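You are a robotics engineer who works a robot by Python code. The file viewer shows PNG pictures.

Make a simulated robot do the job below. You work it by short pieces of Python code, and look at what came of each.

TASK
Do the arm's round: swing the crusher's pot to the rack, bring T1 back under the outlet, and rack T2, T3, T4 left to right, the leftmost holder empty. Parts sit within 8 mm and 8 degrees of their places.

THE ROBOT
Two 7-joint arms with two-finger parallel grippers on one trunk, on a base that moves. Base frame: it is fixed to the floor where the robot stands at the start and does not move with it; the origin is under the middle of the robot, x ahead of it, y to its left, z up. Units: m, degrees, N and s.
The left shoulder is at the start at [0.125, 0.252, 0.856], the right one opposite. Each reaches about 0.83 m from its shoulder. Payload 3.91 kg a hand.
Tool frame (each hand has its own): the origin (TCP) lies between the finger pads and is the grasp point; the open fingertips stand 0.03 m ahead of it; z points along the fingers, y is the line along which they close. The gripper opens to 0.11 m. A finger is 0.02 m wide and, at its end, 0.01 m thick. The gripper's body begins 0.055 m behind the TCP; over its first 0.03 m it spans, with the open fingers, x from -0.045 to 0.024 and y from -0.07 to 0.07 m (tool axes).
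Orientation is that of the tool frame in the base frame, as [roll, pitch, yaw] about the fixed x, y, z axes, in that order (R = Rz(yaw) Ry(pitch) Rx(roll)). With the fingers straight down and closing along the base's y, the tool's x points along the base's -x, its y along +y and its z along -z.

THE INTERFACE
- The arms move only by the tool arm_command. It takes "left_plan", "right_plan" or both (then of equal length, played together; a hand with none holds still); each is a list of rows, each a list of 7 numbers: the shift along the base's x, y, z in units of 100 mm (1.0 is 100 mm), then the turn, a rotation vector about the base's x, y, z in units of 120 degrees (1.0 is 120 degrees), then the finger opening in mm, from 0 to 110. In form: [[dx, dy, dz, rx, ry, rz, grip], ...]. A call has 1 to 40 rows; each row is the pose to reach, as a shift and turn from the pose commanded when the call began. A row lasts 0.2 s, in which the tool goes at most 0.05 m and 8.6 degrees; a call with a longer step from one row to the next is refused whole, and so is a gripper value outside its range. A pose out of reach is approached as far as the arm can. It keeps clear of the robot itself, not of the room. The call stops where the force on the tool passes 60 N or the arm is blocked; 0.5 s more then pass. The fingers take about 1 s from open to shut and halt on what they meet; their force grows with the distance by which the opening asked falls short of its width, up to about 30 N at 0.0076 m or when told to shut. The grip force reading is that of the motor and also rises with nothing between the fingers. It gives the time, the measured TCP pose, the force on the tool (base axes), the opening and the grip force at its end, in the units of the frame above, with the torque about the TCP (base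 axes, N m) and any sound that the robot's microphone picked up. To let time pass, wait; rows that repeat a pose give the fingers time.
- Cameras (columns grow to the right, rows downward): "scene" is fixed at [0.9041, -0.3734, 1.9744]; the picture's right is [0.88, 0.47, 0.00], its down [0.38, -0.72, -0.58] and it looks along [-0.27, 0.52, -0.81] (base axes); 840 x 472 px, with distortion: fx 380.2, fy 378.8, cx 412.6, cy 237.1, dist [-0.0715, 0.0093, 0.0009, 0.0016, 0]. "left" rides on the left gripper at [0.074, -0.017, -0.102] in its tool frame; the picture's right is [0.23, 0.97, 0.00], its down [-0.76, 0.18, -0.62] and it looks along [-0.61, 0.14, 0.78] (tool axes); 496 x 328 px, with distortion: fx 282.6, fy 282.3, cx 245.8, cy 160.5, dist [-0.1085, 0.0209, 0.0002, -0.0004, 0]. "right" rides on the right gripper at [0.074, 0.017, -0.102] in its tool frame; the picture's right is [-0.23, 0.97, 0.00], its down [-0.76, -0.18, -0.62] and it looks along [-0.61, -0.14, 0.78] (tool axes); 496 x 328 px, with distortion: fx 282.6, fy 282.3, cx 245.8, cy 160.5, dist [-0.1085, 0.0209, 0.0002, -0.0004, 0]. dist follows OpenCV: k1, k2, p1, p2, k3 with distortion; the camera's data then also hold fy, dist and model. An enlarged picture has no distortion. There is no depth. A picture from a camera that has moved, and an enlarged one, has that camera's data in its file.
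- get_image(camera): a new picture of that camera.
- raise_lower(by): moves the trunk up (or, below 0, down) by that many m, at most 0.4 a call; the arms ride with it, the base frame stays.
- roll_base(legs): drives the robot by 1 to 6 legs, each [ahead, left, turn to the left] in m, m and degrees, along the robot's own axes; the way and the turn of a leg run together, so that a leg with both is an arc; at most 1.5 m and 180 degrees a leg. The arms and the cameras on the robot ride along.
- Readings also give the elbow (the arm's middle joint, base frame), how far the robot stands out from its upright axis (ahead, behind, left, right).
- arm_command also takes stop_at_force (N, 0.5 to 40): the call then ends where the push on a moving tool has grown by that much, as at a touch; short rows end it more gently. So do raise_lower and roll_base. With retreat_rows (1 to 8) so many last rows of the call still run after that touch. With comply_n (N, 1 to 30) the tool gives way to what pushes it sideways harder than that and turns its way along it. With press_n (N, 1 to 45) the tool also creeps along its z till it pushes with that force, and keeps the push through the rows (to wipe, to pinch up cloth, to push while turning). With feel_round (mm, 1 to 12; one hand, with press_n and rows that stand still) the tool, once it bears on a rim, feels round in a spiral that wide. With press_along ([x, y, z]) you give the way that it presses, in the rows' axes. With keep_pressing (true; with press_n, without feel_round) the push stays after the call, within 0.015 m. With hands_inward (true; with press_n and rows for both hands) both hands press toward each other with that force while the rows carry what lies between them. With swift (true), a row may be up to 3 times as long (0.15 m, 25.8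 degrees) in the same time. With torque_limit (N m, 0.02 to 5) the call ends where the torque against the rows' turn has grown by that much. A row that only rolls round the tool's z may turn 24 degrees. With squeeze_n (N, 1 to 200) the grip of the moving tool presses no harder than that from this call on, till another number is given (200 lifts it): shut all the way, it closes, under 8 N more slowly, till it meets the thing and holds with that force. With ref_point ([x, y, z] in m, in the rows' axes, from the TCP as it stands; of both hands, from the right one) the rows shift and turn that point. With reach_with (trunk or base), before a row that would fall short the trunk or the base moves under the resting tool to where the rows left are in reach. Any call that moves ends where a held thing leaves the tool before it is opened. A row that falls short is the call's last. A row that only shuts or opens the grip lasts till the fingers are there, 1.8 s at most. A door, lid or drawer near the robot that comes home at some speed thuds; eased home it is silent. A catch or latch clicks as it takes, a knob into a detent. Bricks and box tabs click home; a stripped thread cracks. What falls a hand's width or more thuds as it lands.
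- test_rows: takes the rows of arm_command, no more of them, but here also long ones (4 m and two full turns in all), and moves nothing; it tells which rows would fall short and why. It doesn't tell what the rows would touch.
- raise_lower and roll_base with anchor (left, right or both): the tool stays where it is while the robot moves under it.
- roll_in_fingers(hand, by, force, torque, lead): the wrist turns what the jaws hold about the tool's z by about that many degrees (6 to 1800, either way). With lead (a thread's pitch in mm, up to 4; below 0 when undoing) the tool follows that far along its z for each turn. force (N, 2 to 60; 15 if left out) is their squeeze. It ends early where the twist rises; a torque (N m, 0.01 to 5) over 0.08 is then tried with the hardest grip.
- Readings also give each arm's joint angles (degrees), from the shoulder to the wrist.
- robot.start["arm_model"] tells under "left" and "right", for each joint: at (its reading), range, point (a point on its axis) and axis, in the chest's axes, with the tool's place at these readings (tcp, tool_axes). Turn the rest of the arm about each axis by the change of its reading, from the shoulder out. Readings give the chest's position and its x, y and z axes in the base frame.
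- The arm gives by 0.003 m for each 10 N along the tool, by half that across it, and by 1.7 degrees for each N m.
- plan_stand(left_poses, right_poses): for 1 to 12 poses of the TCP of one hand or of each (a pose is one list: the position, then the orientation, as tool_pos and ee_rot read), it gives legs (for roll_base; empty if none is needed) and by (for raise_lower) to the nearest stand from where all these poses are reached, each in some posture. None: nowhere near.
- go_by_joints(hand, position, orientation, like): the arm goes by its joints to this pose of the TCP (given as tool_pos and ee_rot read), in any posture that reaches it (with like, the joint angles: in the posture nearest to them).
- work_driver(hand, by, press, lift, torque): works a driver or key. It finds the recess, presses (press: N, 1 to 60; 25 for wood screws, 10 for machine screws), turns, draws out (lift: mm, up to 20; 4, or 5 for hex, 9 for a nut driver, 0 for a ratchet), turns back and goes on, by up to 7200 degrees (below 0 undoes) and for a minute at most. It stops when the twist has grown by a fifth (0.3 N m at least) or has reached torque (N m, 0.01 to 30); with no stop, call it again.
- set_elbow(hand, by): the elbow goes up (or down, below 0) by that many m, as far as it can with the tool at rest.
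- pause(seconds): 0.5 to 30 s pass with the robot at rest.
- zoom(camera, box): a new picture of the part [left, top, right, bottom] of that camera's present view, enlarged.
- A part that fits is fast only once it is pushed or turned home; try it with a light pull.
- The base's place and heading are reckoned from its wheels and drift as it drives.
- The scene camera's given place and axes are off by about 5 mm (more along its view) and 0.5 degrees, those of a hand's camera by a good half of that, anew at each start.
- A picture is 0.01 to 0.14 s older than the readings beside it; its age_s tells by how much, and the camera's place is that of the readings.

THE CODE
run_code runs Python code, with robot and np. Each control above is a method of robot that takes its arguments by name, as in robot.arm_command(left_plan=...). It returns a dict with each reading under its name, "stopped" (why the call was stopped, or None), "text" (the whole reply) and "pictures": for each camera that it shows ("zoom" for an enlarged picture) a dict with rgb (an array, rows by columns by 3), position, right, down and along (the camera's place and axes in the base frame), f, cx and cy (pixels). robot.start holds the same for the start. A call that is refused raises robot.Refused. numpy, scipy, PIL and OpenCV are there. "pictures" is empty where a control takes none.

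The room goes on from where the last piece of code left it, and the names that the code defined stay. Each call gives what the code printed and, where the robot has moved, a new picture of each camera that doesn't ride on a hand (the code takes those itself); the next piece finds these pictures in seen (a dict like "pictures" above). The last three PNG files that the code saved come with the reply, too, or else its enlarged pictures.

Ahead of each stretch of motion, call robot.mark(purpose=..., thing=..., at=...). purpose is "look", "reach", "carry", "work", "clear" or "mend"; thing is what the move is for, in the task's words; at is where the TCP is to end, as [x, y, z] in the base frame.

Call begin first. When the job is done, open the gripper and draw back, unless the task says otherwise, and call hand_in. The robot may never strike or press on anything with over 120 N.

Request:
begin()

```text
The code runs in /workdir/runs/start0.
t: 0.0
left_tool_pos: [0.3221, 0.173, 0.3974]
left_ee_rot: [-179.9, -0.1, 180.0]
left_force: [0.9, 0.5, -0.5]
left_torque: [0.0, 0.03, 0.04]
left_opening: 0.1103
left_gripper_force: 0.2
left_joint angles: [19.9, -6.1, -11.8, 126.6, -10.6, -104.1, 5.9]
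left_elbow: [0.02, 0.2108, 0.5405]
right_tool_pos: [0.4307, -0.2316, 0.4845]
right_ee_rot: [180.0, 0.0, -180.0]
right_force: [-0.5, -0.1, -0.4]
right_torque: [0.01, -0.01, -0.01]
right_opening: 0.1098
right_gripper_force: 0.1
right_joint angles: [52.5, 29.2, -25.2, 123.6, 33.7, -115.0, 39.8]
right_elbow: [0.197, -0.4057, 0.5658]
trunk travel left (down, up): [-0.123, 0.391]
robot x, y, heading: [-0.0006, -0.0003, 0.0]
stands out: [0.483, 0.322, 0.313, 0.478]
chest position: [0.1095, -0.0004, 0.8682]
chest axes: [[0.7243, 0.0, -0.6894], [0.0, 1.0, 0.0], [0.6894, 0.0, 0.7243]]
at 0 s; pictures: scene
```

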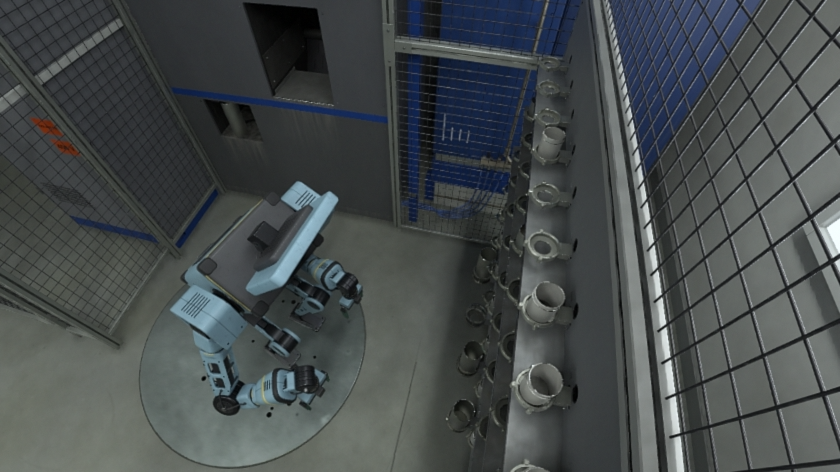

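```python
import json
print({k:v for k,v in robot.start.items() if k not in ('pictures','text')})
from PIL import Image
def save(p,name,s=1):
    im=Image.fromarray(np.asarray(p['rgb']).astype(np.uint8))
    if s!=1: im=im.resize((int(im.width*s),int(im.height*s)),Image.LANCZOS)
    im.save(name)
r=robot.get_image(camera='scene')
print({k:v for k,v in r['pictures']['scene'].items() if k!='rgb'})
save(r['pictures']['scene'],'scene.png',2)
z1=robot.zoom(camera='scene',box=[180,60,300,160])
print({k:(v if k!='rgb' else v.shape) for k,v in z1['pictures']['zoom'].items()})
save(z1['pictures']['zoom'],'z1.png')
z2=robot.zoom(camera='scene',box=[440,220,640,472])
save(z2['pictures']['zoom'],'z2.png')
```

```text
{'stopped': None, 't': 0.0, 'left_tool_pos': [0.3221, 0.173, 0.3974], 'left_ee_rot': [-179.9, -0.1, 180.0], 'left_force': [0.9, 0.5, -0.5], 'left_torque': [0.0, 0.03, 0.04], 'left_opening': 0.1103, 'left_gripper_force': 0.2, 'left_joint angles': [19.9, -6.1, -11.8, 126.6, -10.6, -104.1, 5.9], 'left_elbow': [0.02, 0.2108, 0.5405], 'right_tool_pos': [0.4307, -0.2316, 0.4845], 'right_ee_rot': [180.0, 0.0, -180.0], 'right_force': [-0.5, -0.1, -0.4], 'right_torque': [0.01, -0.01, -0.01], 'right_opening': 0.1098, 'right_gripper_force': 0.1, 'right_joint angles': [52.5, 29.2, -25.2, 123.6, 33.7, -115.0, 39.8], 'right_elbow': [0.197, -0.4057, 0.5658], 'trunk travel left (down, up)': [-0.123, 0.391], 'robot x, y, heading': [-0.0006, -0.0003, 0.0], 'stands out': [0.483, 0.322, 0.313, 0.478], 'chest position': [0.1095, -0.0004, 0.8682], 'chest axes': [[0.7243, 0.0, -0.6894], [0.0, 1.0, 0.0], [0.6894, 0.0, 0.7243]], 'arm_model': {'left': {'at': [19.85, -6.11, -11.79, 126.62, -10.55, -104.05, 5.9], 'range': [[-66.0, 170.0], [-23.0, 147.0], [-147.0, 147.0], [2.0, 144.0], [-164.0, 164.0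], [-115.0, 115.0], [-172.0, 172.0]], 'point': [[0.02, 0.182, 0.0], [0.02, 0.252, 0.0], [0.0537, 0.2414, -0.0934], [0.1598, 0.2105, -0.3007], [0.2365, 0.1945, -0.2342], [0.3476, 0.1737, -0.0585], [0.3855, 0.1737, -0.0983]], 'axis': [[0.0, -1.0, 0.0], [0.9406, 0.0, 0.3396], [-0.3377, 0.1064, 0.9352], [-0.2276, -0.9733, 0.0286], [-0.5316, 0.0996, -0.8411], [-0.0744, -0.9947, -0.0708], [-0.6894, 0.0, 0.7244]], 'slides': [False, False, False, False, False, False, False], 'tcp': [0.4785, 0.1737, -0.1961], 'tool_axes': [[-0.7244, 0.0, -0.6894], [0.0, 1.0, 0.0], [0.6894, 0.0, -0.7244]]}, 'right': {'at': [52.53, 29.24, -25.2, 123.59, 33.65, -115.02, 39.76], 'range': [[-66.0, 170.0], [-23.0, 147.0], [-147.0, 147.0], [2.0, 144.0], [-164.0, 164.0], [-115.0, 115.0], [-172.0, 172.0]], 'point': [[0.02, -0.182, 0.0], [0.02, -0.252, 0.0], [0.0892, -0.3008, -0.053], [0.272, -0.4034, -0.1589], [0.3221, -0.3524, -0.085], [0.3665, -0.2313, 0.0793], [0.4045, -0.2314, 0.0395]], 'axis': [[0.0, -1.0, 0.0], [-0.6083, 0.0, -0.7937], [0.6926, -0.4884, -0.5308], [-0.0917, -0.7896, 0.6068], [0.2128, 0.5797, 0.7865], [0.4627, -0.7688, 0.4415], [0.6898, -0.0006, -0.724]], 'slides': [False, False, False, False, False, False, False], 'tcp': [0.4976, -0.2315, -0.0583], 'tool_axes': [[-0.724, 0.0, -0.6898], [0.0004, 1.0, -0.0004], [0.6898, -0.0006, -0.724]]}}}
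{'position': array([ 0.9041, -0.3734,  1.9744]), 'right': array([0.8832, 0.4691, 0.    ]), 'down': array([ 0.3809, -0.7172, -0.5835]), 'along': array([-0.2737,  0.5154, -0.8121]), 'f': 380.2, 'cx': 412.6, 'cy': 237.1, 'fy': 378.8, 'dist': array([-0.0715,  0.0093,  0.0009,  0.0016,  0.    ]), 'model': 'radial', 'age_s': 0.09}
{'position': array([ 0.9041, -0.3734,  1.9744]), 'right': array([0.8832, 0.4691, 0.    ]), 'down': array([ 0.3809, -0.7172, -0.5835]), 'along': array([-0.2737,  0.5154, -0.8121]), 'f': 1667.5, 'cx': 1205.0, 'cy': 817.9, 'age_s': 0.09, 'rgb': (475, 840, 3)}
at 0 s; pictures: scene.png, z1.png, z2.png
```

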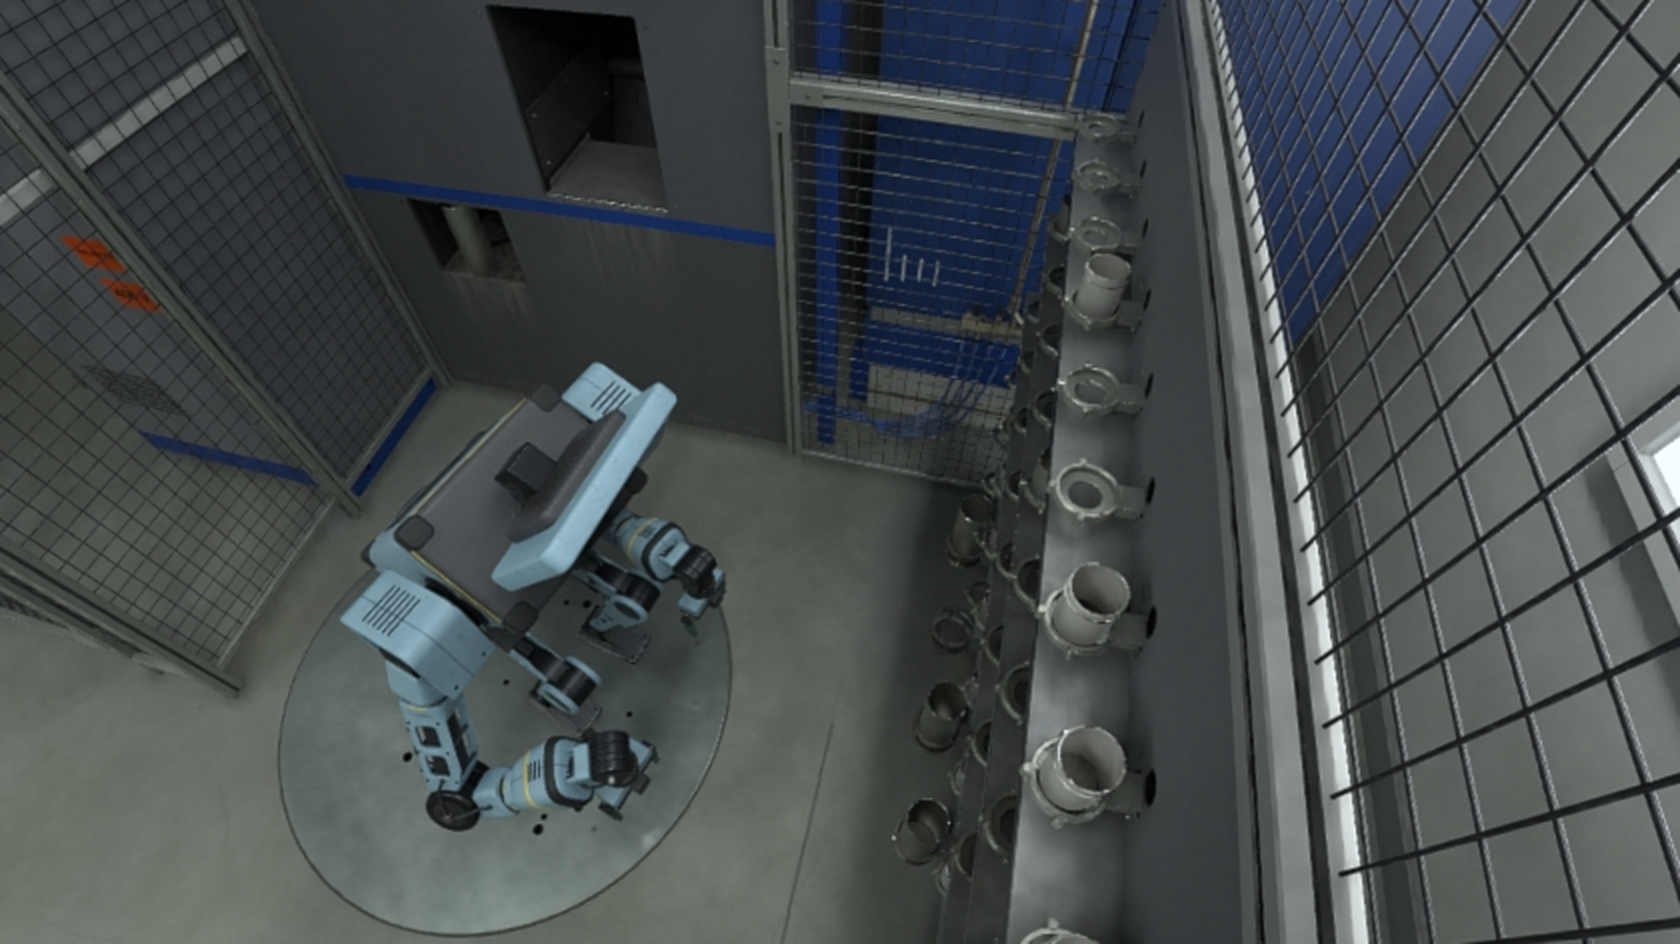

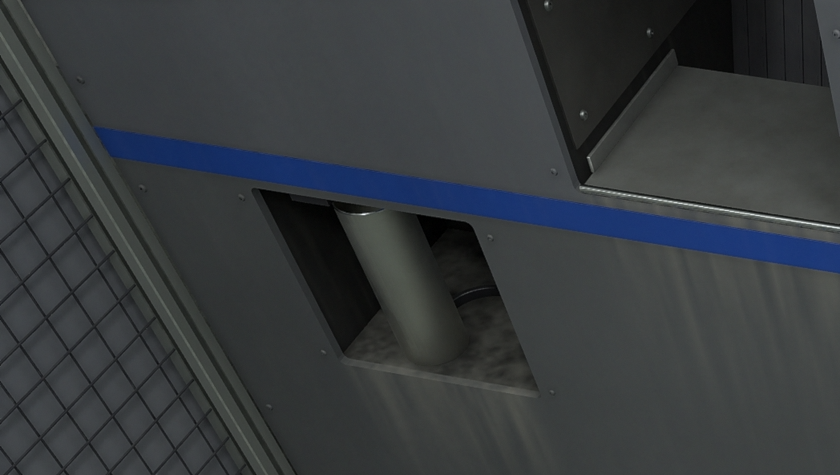

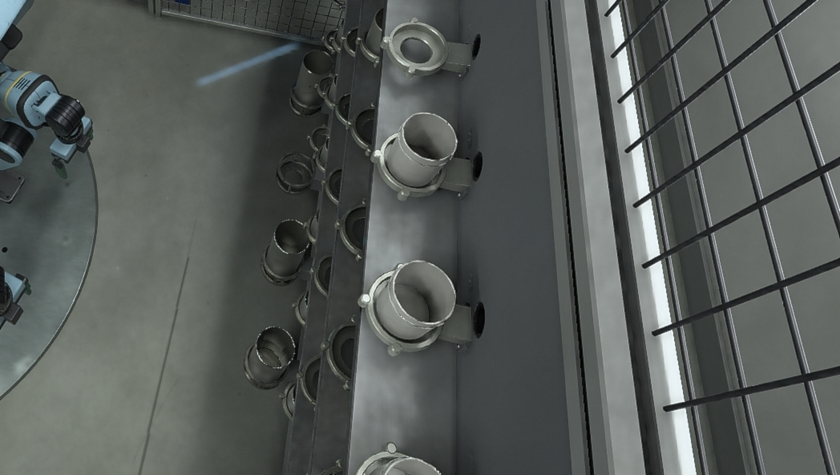

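```python
def Z(cam,box,name,s=1):
    z=robot.zoom(camera=cam,box=box)['pictures']['zoom']; save(z,name,s); return z
a=Z('scene',[470,30,630,180],'z1.png',1.5)
L=robot.get_image(camera='left')['pictures']['left']; R=robot.get_image(camera='right')['pictures']['right']
save(L,'l.png',2); save(R,'r.png',2)
for p in (L,R): print({k:v for k,v in p.items() if k!='rgb'})
```

```text
{'position': array([0.2475, 0.1565, 0.5021]), 'right': array([-2.258e-01,  9.741e-01,  1.000e-04]), 'down': array([0.7626, 0.1767, 0.6223]), 'along': array([ 0.6062,  0.1406, -0.7828]), 'f': 282.6, 'cx': 245.8, 'cy': 160.5, 'fy': 282.3, 'dist': array([-0.1085,  0.0209,  0.0002, -0.0004,  0.    ]), 'model': 'radial', 'age_s': 0.082}
{'position': array([ 0.3568, -0.2137,  0.5872]), 'right': array([2.280e-01, 9.736e-01, 3.000e-04]), 'down': array([ 0.7611, -0.1784,  0.6236]), 'along': array([ 0.6072, -0.1419, -0.7817]), 'f': 282.6, 'cx': 245.8, 'cy': 160.5, 'fy': 282.3, 'dist': array([-0.1085,  0.0209,  0.0002, -0.0004,  0.    ]), 'model': 'radial', 'age_s': 0.084}
at 0 s; pictures: z1.png, l.png, r.png
```

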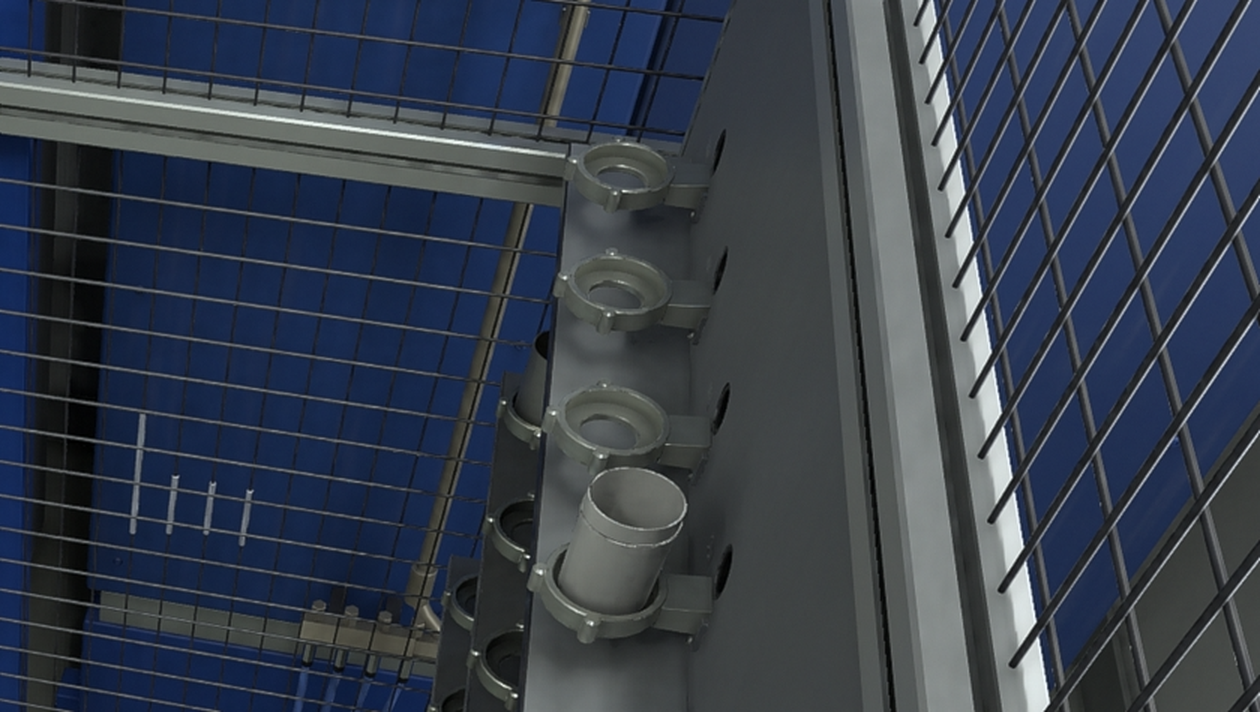

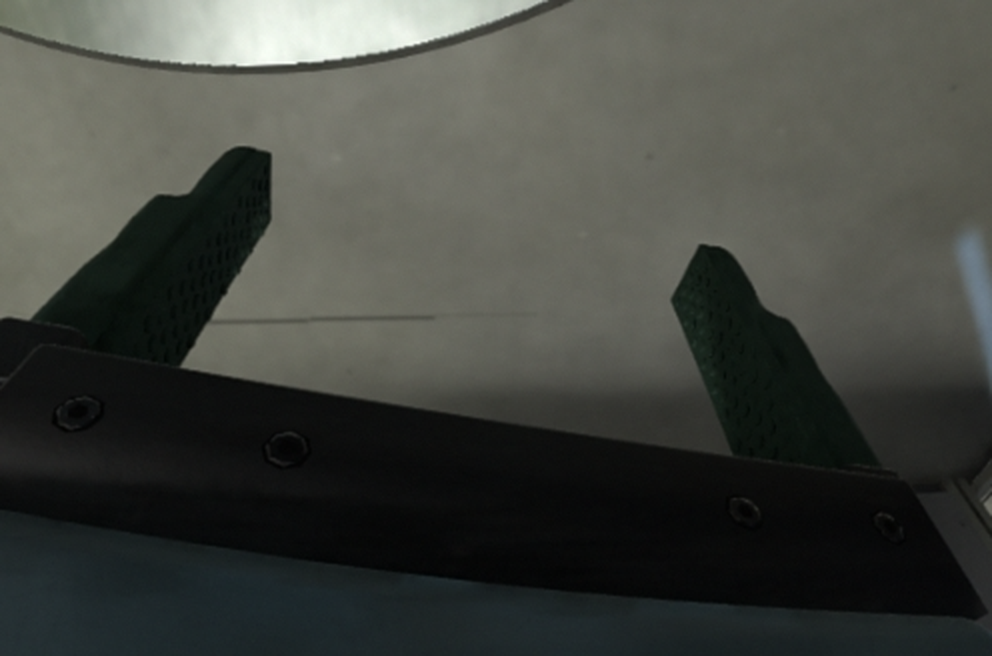

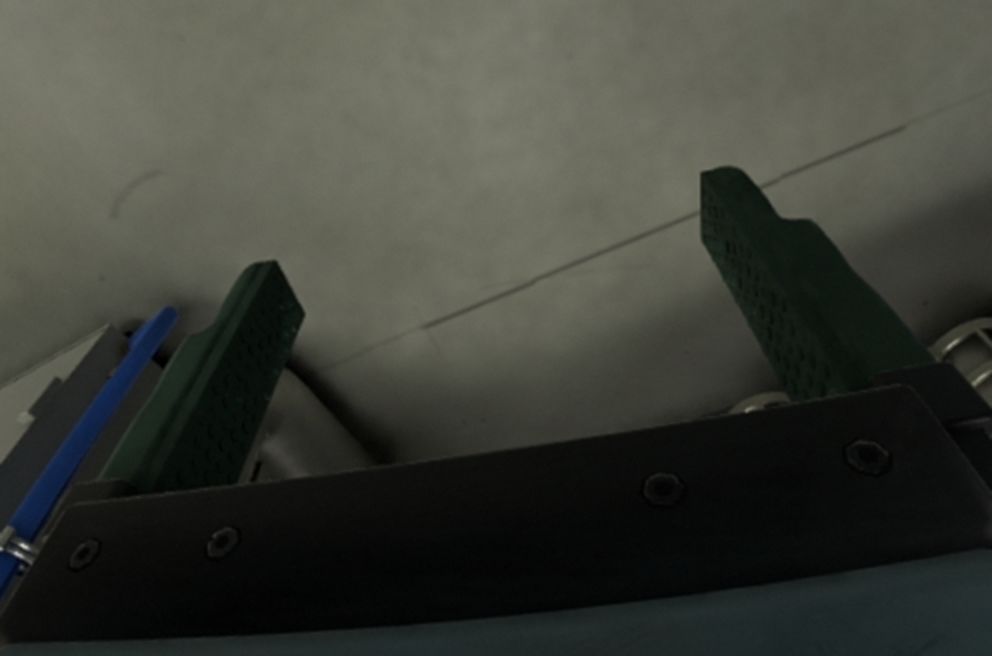

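```python
import cv2
def ray(p,u,v):
    fy=p.get('fy',p['f'])
    if 'dist' in p and p['dist'] is not None:
        K=np.array([[p['f'],0,p['cx']],[0,fy,p['cy']],[0,0,1.]])
        x,y=cv2.undistortPointsIter(np.array([[[u,v]]],float),K,np.array(p['dist'],float),None,None,(cv2.TERM_CRITERIA_COUNT|cv2.TERM_CRITERIA_EPS,50,1e-9))[0,0]
    else: x,y=(u-p['cx'])/p['f'],(v-p['cy'])/fy
    d=np.array(p['right'])*x+np.array(p['down'])*y+np.array(p['along'])
    return np.array(p['position'],float),d/np.linalg.norm(d)
def onz(p,u,v,z):
    o,d=ray(p,u,v); return o+d*(z-o[2])/d[2]
def proj(p,X):
    X=np.atleast_2d(np.array(X,float))-np.array(p['position'])
    c=np.stack([X@np.array(p['right']),X@np.array(p['down']),X@np.array(p['along'])],1)
    x,y=c[:,0]/c[:,2],c[:,1]/c[:,2]
    if 'dist' in p and p['dist'] is not None:
        k1,k2,p1,p2,k3=p['dist']; r2=x*x+y*y; g=1+k1*r2+k2*r2**2+k3*r2**3
        x,y=x*g+2*p1*x*y+p2*(r2+2*x*x), y*g+p1*(r2+2*y*y)+2*p2*x*y
    return np.stack([p['f']*x+p['cx'],p.get('fy',p['f'])*y+p['cy']],1)
S=r['pictures']['scene']
for n,(u,v) in dict(wallL=(222,191),wallR=(396,224),fenceR=(495,243),post=(178,254),post2=(118,346),crack=(417,360),crack2=(392,470)).items():
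    print(n,onz(S,u,v,0).round(3))
a=Z('scene',[505,270,585,330],'z1.png',1.5)
b=Z('scene',[500,350,590,420],'z2.png',1.5)
c=Z('scene',[490,430,580,472],'z3.png',1.5)
```

```text
wallL [-1.162  0.599  0.   ]
wallR [0.093 0.922 0.   ]
fenceR [0.722 1.084 0.   ]
post [-1.023  0.06   0.   ]
post2 [-0.855 -0.543  0.   ]
crack [0.63  0.191 0.   ]
crack2 [ 0.765 -0.312  0.   ]
at 0 s; pictures: z1.png, z2.png, z3.png
```

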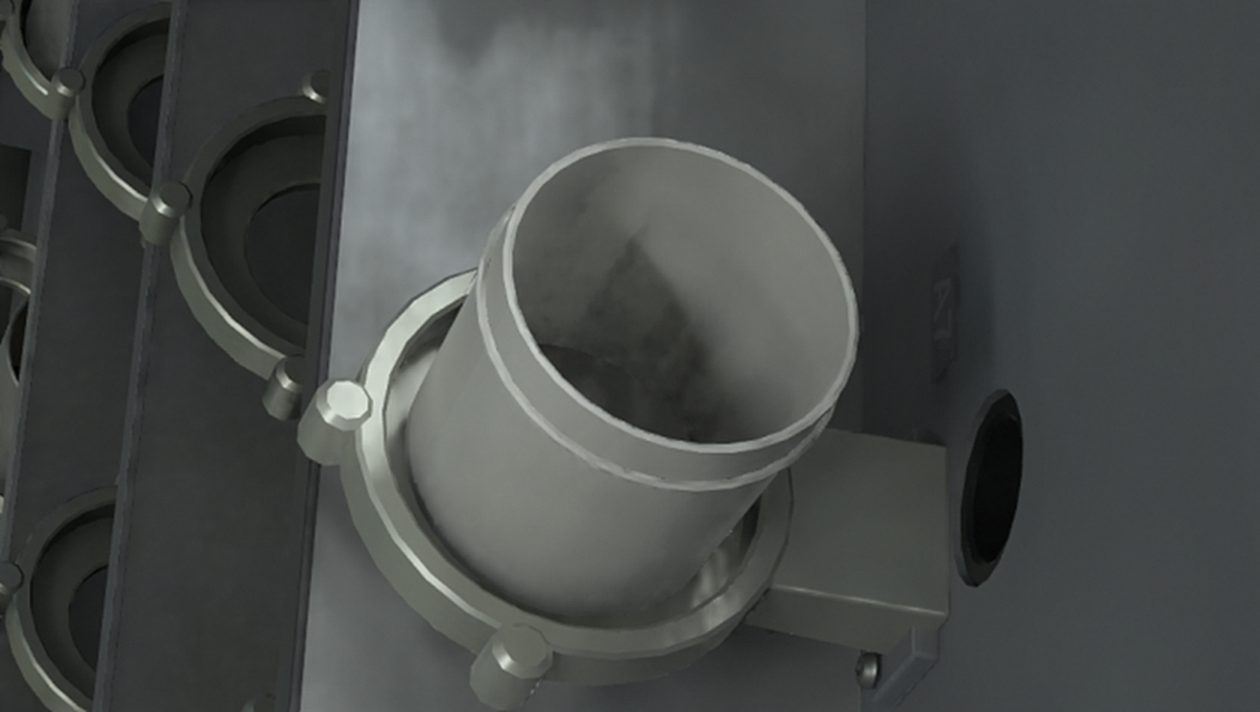

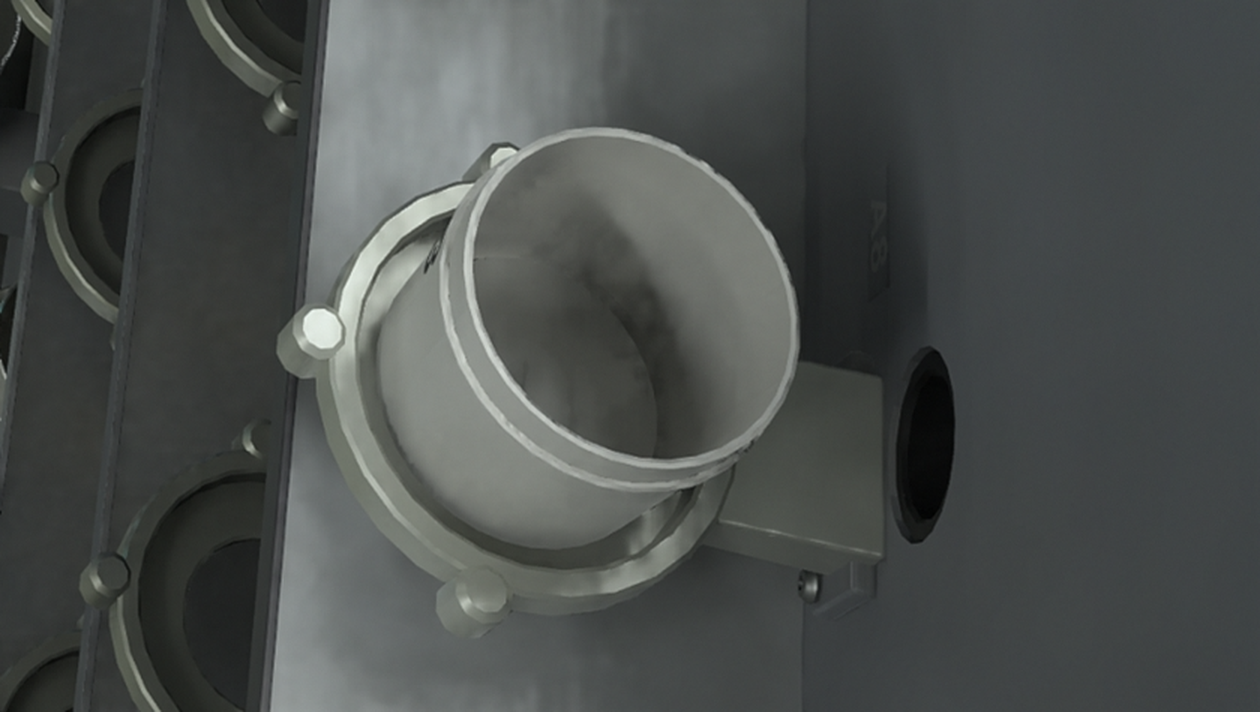

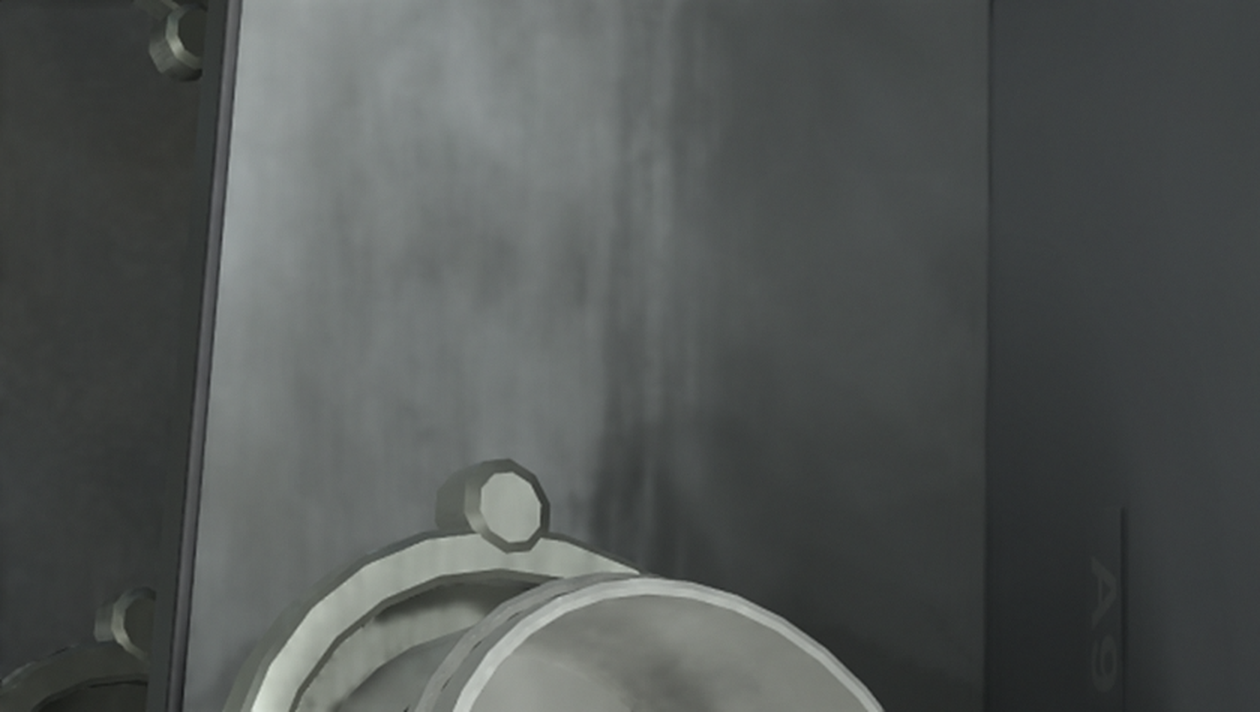

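```python
def Zg(cam,box,name,s=1.5,g=0.6):
    z=robot.zoom(camera=cam,box=box)['pictures']['zoom']
    im=(255*(np.asarray(z['rgb'])/255.)**g).astype(np.uint8)
    save({'rgb':im},name,s); return z
za=Zg('scene',[440,235,530,295],'z1.png')
zb=Zg('scene',[435,295,525,380],'z2.png')
zc=Zg('scene',[425,385,515,445],'z3.png')
```

```text
at 0 s; pictures: z1.png, z2.png, z3.png
```

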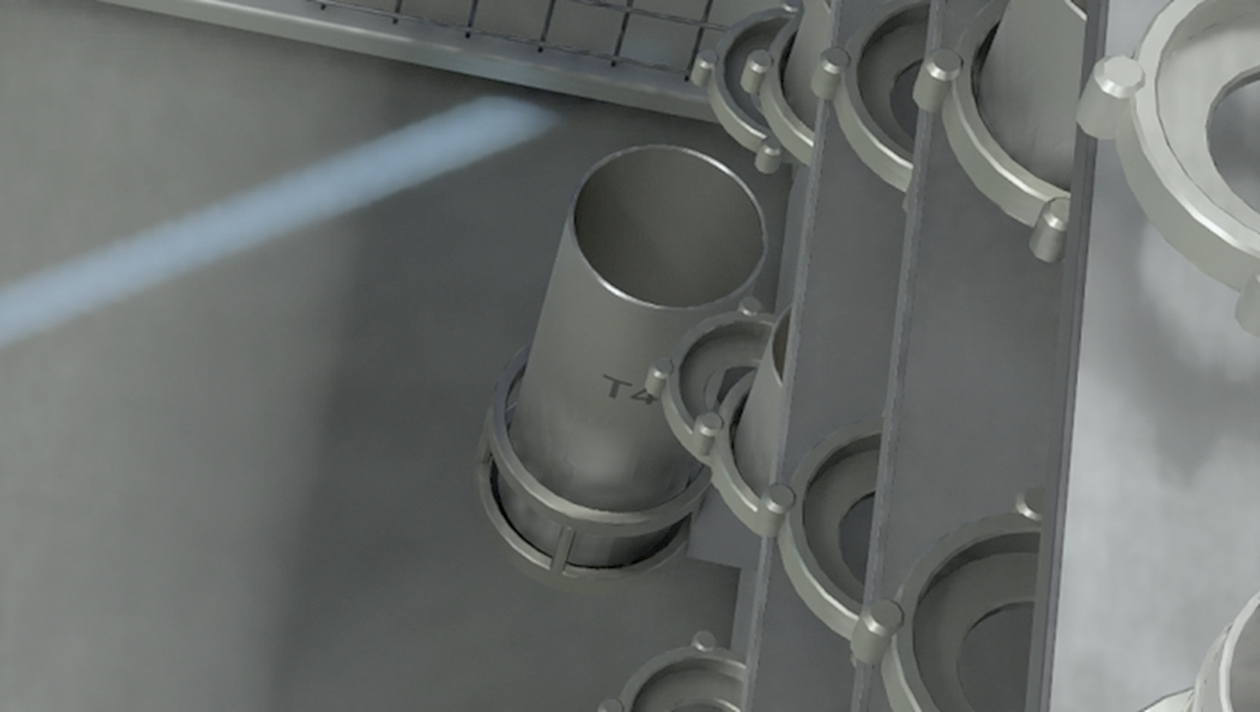

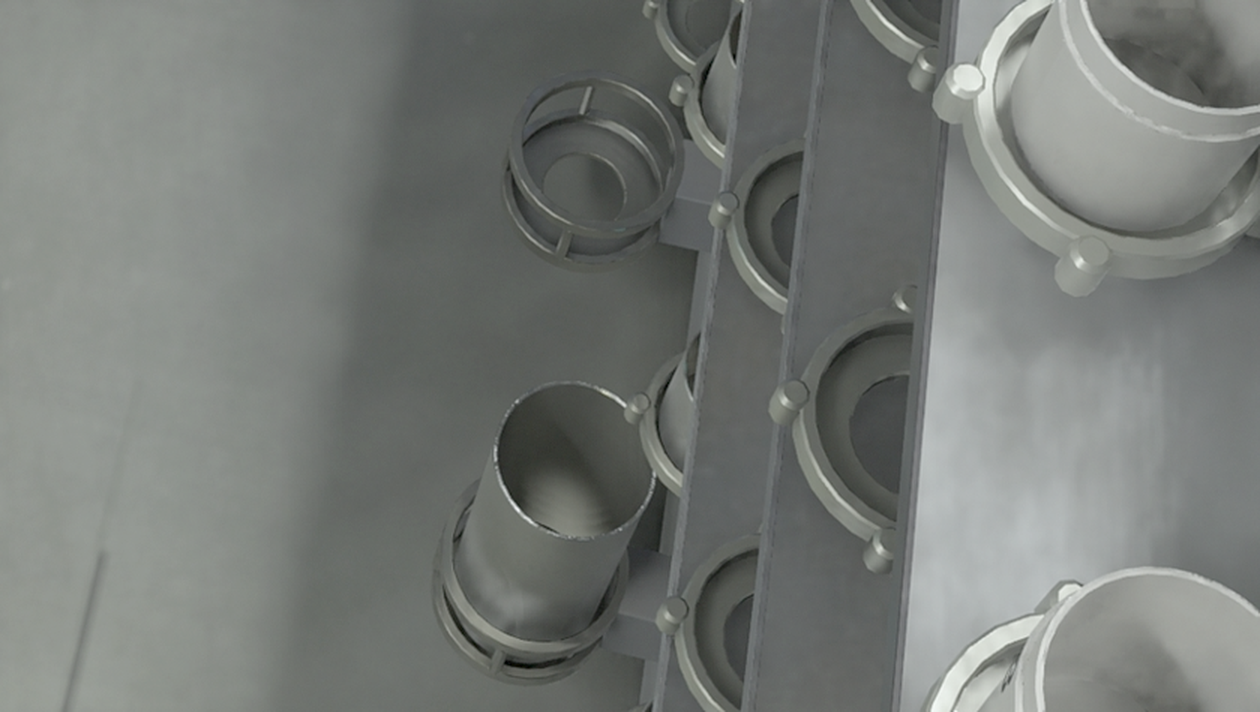

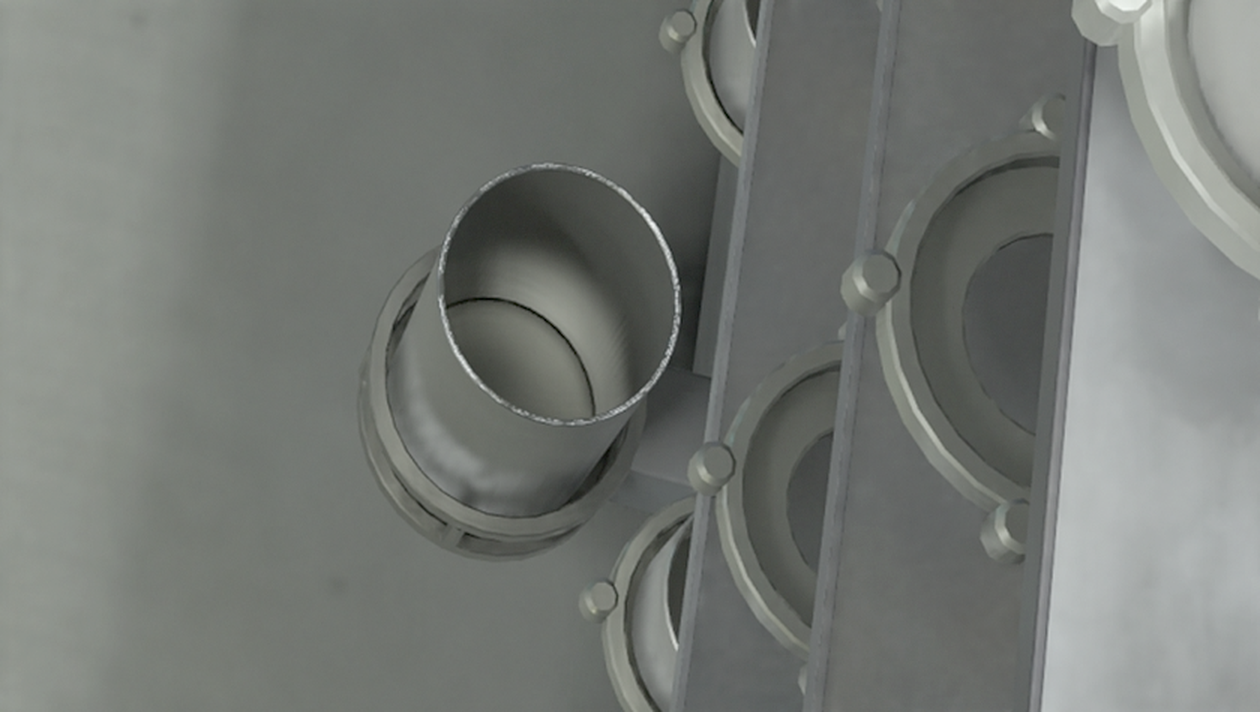

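```python
zd=Zg('scene',[195,90,275,148],'z1.png',1.5,0.55)
ze=Zg('scene',[150,150,420,260],'z2.png',2,0.7)
zf=Zg('scene',[380,200,540,290],'z3.png',2,0.7)
```

```text
at 0 s; pictures: z1.png, z2.png, z3.png
```

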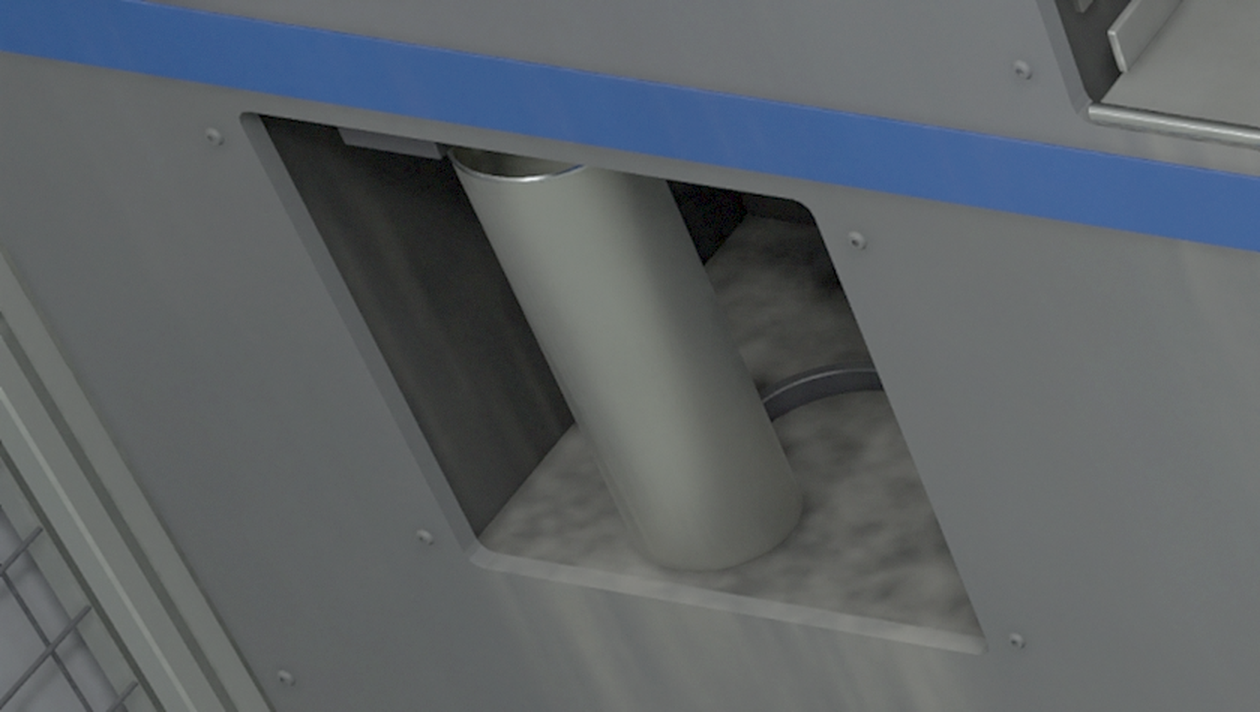

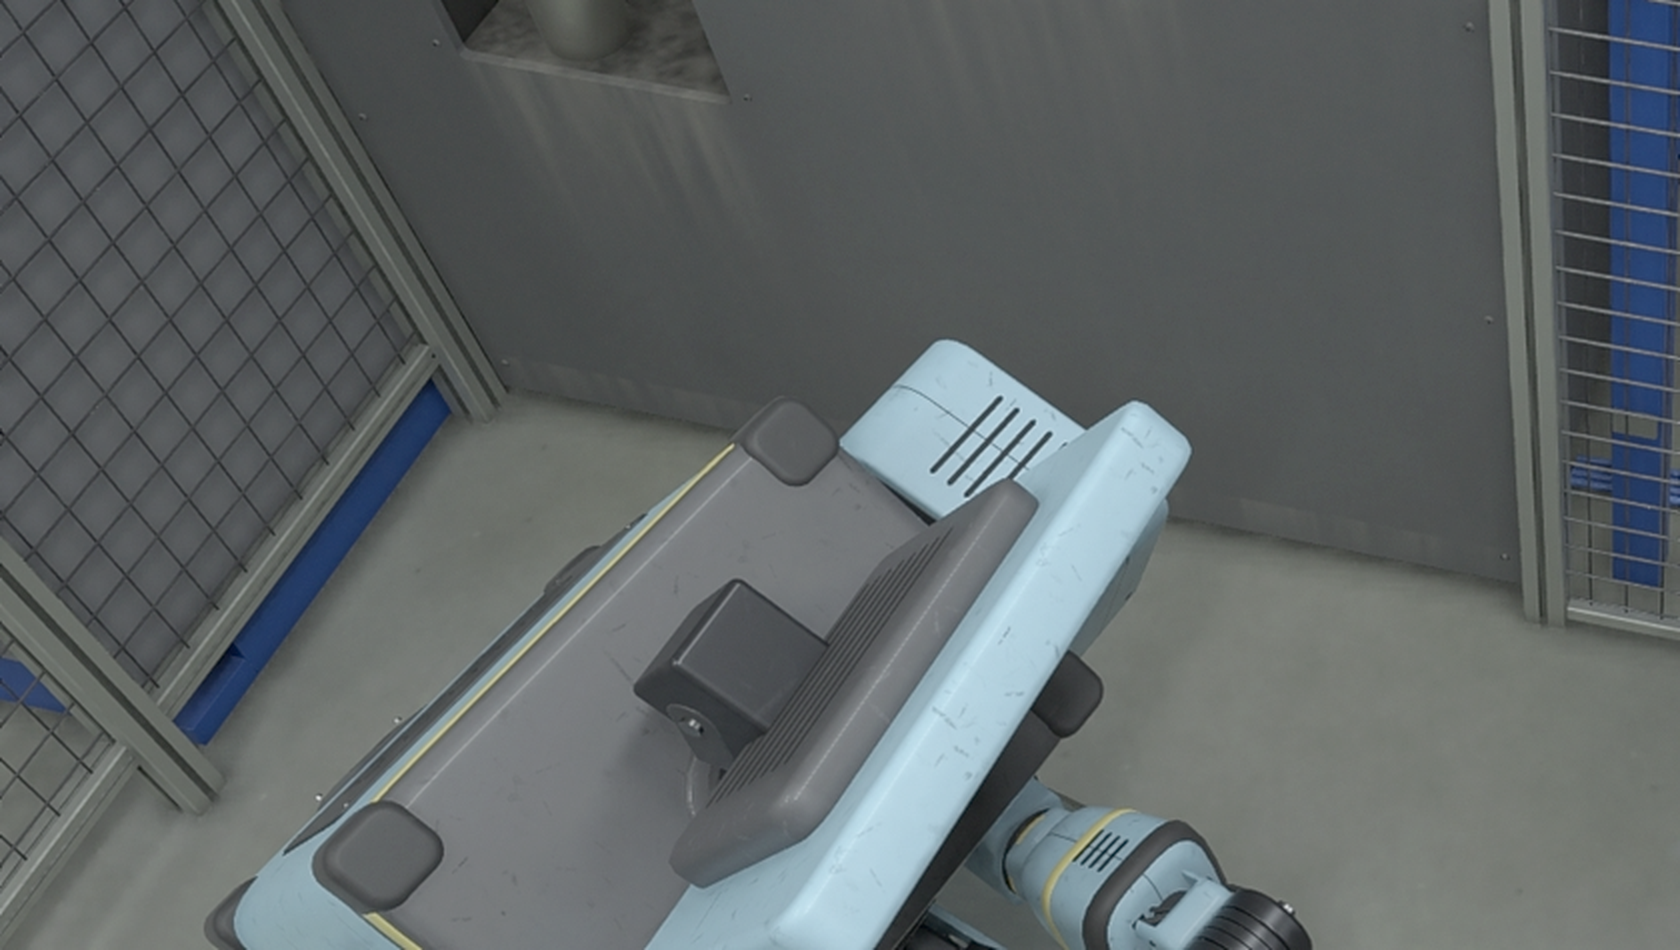

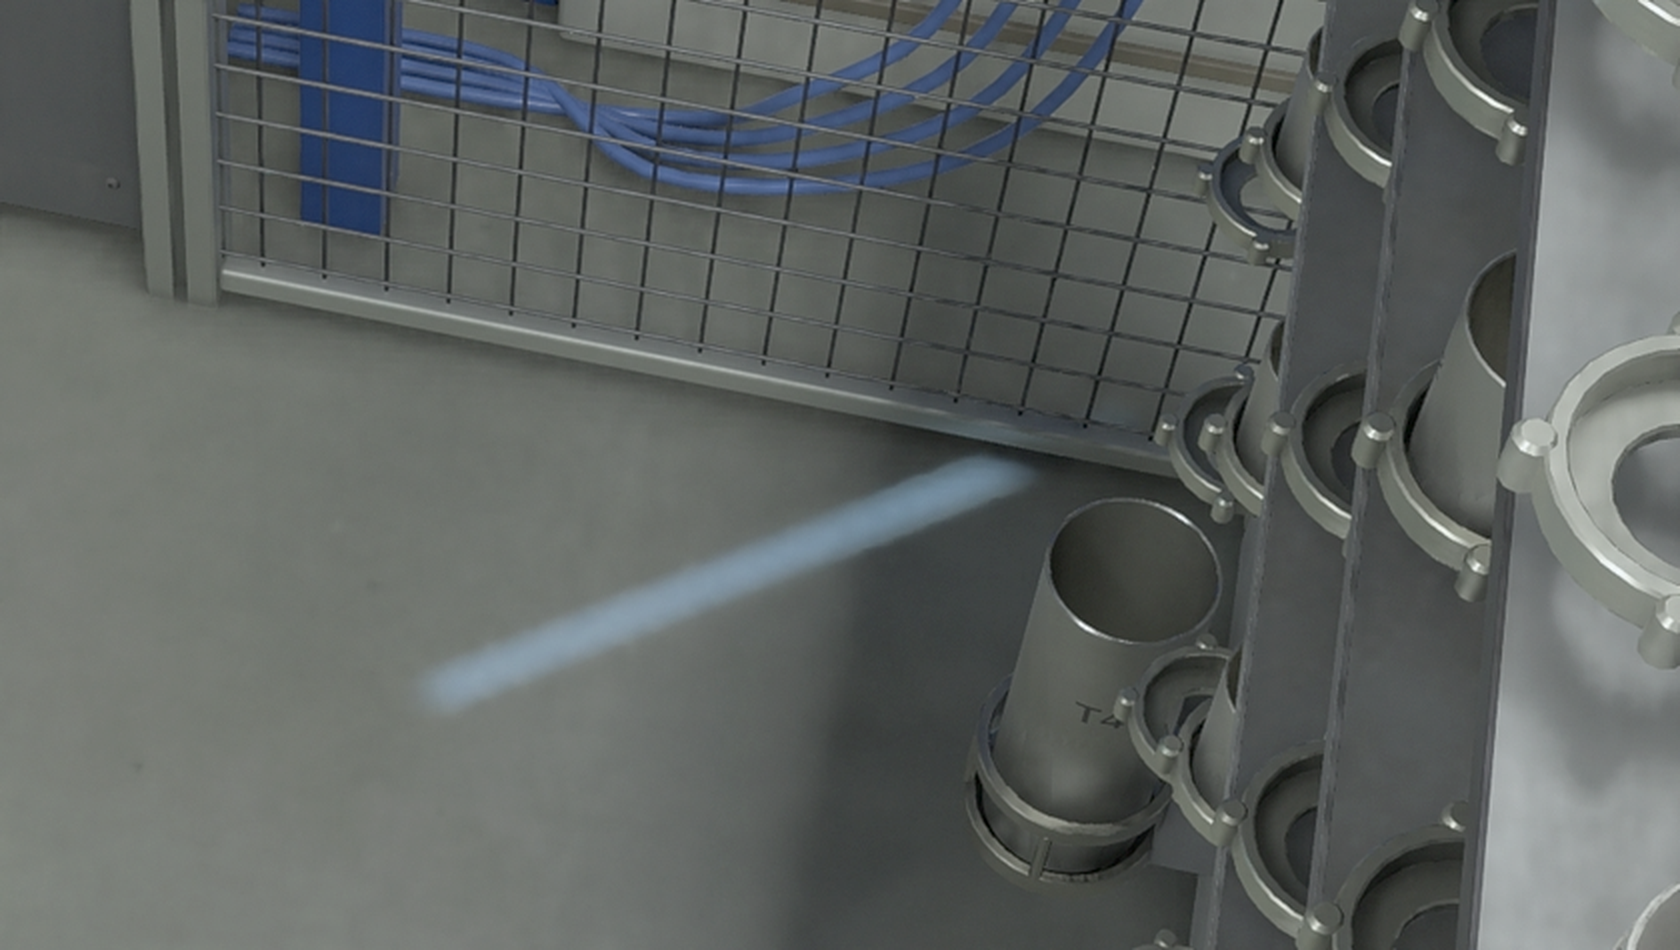

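```python
A=onz(ze,512/2,391/2,0); B=onz(ze,1518/2,584/2,0); print(A,B)
ex=(B-A)/np.linalg.norm(B-A); ey=np.array([-ex[1],ex[0],0]); ez=np.array([0,0,1.])
print(np.degrees(np.arctan2(ex[1],ex[0])), ey@A)
def onplane(p,u,v,n,c):
    o,d=ray(p,u,v); return o+d*(c-o@n)/(d@n)
def room(X): X=np.array(X); return np.array([X@ex,X@ey,X[2]])
def base(r_): return ex*r_[0]+ey*r_[1]+ez*r_[2]
for n,(u,v) in dict(TL=(238,112),TR=(808,200),BL=(473,562),BR=(988,654)).items():
    print(n,room(onplane(zd,u/1.5,v/1.5,ey,ey@A)).round(3))
for n,(u,v) in dict(wallL=(222,191),wallR=(396,224),fenceR=(495,243),post=(178,254),post2=(118,346),crack=(417,360),crack2=(392,470)).items():
    print(n,room(onz(S,u,v,0)).round(3))
for n,(u,v) in dict(a=(366,335),b=(140,370),c=(230,467),d=(320,425),e=(165,305)).items():
    print(n,room(onz(S,u,v,0)).round(3))
print('cam',room(S['position']))
```

```text
[-1.12509278e+00  6.23915487e-01 -2.22044605e-16] [0.06498795 0.92935501 0.        ]
14.394522522562777 0.8840238799570895
TL [-0.756  0.884  0.784]
TR [-0.465  0.884  0.785]
BL [-0.756  0.884  0.524]
BR [-0.468  0.884  0.521]
wallL [-0.977  0.869  0.   ]
wallR [0.319 0.87  0.   ]
fenceR [0.968 0.871 0.   ]
post [-0.976  0.312  0.   ]
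post2 [-0.964 -0.313  0.   ]
crack [0.658 0.028 0.   ]
crack2 [ 0.663 -0.493  0.   ]
a [0.358 0.096 0.   ]
b [-0.755 -0.394  0.   ]
c [-0.061 -0.672  0.   ]
d [ 0.279 -0.393  0.   ]
e [-0.844 -0.023  0.   ]
cam [ 0.7828913  -0.58643464  1.9744    ]
at 0 s; pictures: none, as the robot has not moved
```

```python
from scipy.optimize import least_squares
def circ(c,rad,n=360):
    t=np.linspace(0,2*np.pi,n,endpoint=False)
    return np.array(c)+np.stack([rad*np.cos(t),rad*np.sin(t),0*t],1)
def res_circle(p,pts,c,rad):
    # pts in pixels -> metric residual in the plane of circle
    return [np.linalg.norm(onz(p,u,v,c[2])[:2]-c[:2])-rad for u,v in pts]
def res_side(p,pts,c,rad):
    out=[]
    for u,v in pts:
        o,d=ray(p,u,v); n=np.array([-d[1],d[0]]); n/=np.linalg.norm(n)
        out.append(abs((np.array(c[:2])-o[:2])@n)-rad)
    return out
bot=np.array([(655,561),(680,569),(710,570),(745,562),(780,543),(800,518)])/1.5
side=np.array([(455,175),(520,310),(578,425),(640,545),(670,183),(706,266),(765,405),(800,490)])/1.5
top=np.array([(450,155),(470,171),(510,180),(550,177),(583,166)])/1.5
def f(x):
    c=np.array([x[0],x[1],0.522])
    return res_circle(zd,bot,c,x[2])+res_side(zd,side,c,x[2])
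s=least_squares(f,[-0.82,0.76,0.05]); print(s.x,room([*s.x[:2],0]),np.round(s.fun,4))
def f2(x):
    return res_circle(zd,top,np.array([s.x[0],s.x[1],x[0]]),s.x[2])
s2=least_squares(f2,[0.72]); print(s2.x,np.round(s2.fun,4))
zd2=Zg('scene',[205,92,255,120],'z1.png',1.5,0.5)
zd3=Zg('scene',[220,112,270,142],'z2.png',1.5,0.5)
```

```text
[-0.81121315  0.71990358  0.04284349] [-0.6067806   0.89896899  0.        ] [ 0.0191  0.0031 -0.0112 -0.0173 -0.0042  0.0163 -0.0001 -0.     -0.0011
 -0.0029  0.0003  0.0002 -0.0006 -0.0016]
[0.75264393] [ 0.033   0.0157 -0.0064 -0.0202 -0.0174]
at 0 s; pictures: z1.png, z2.png
```

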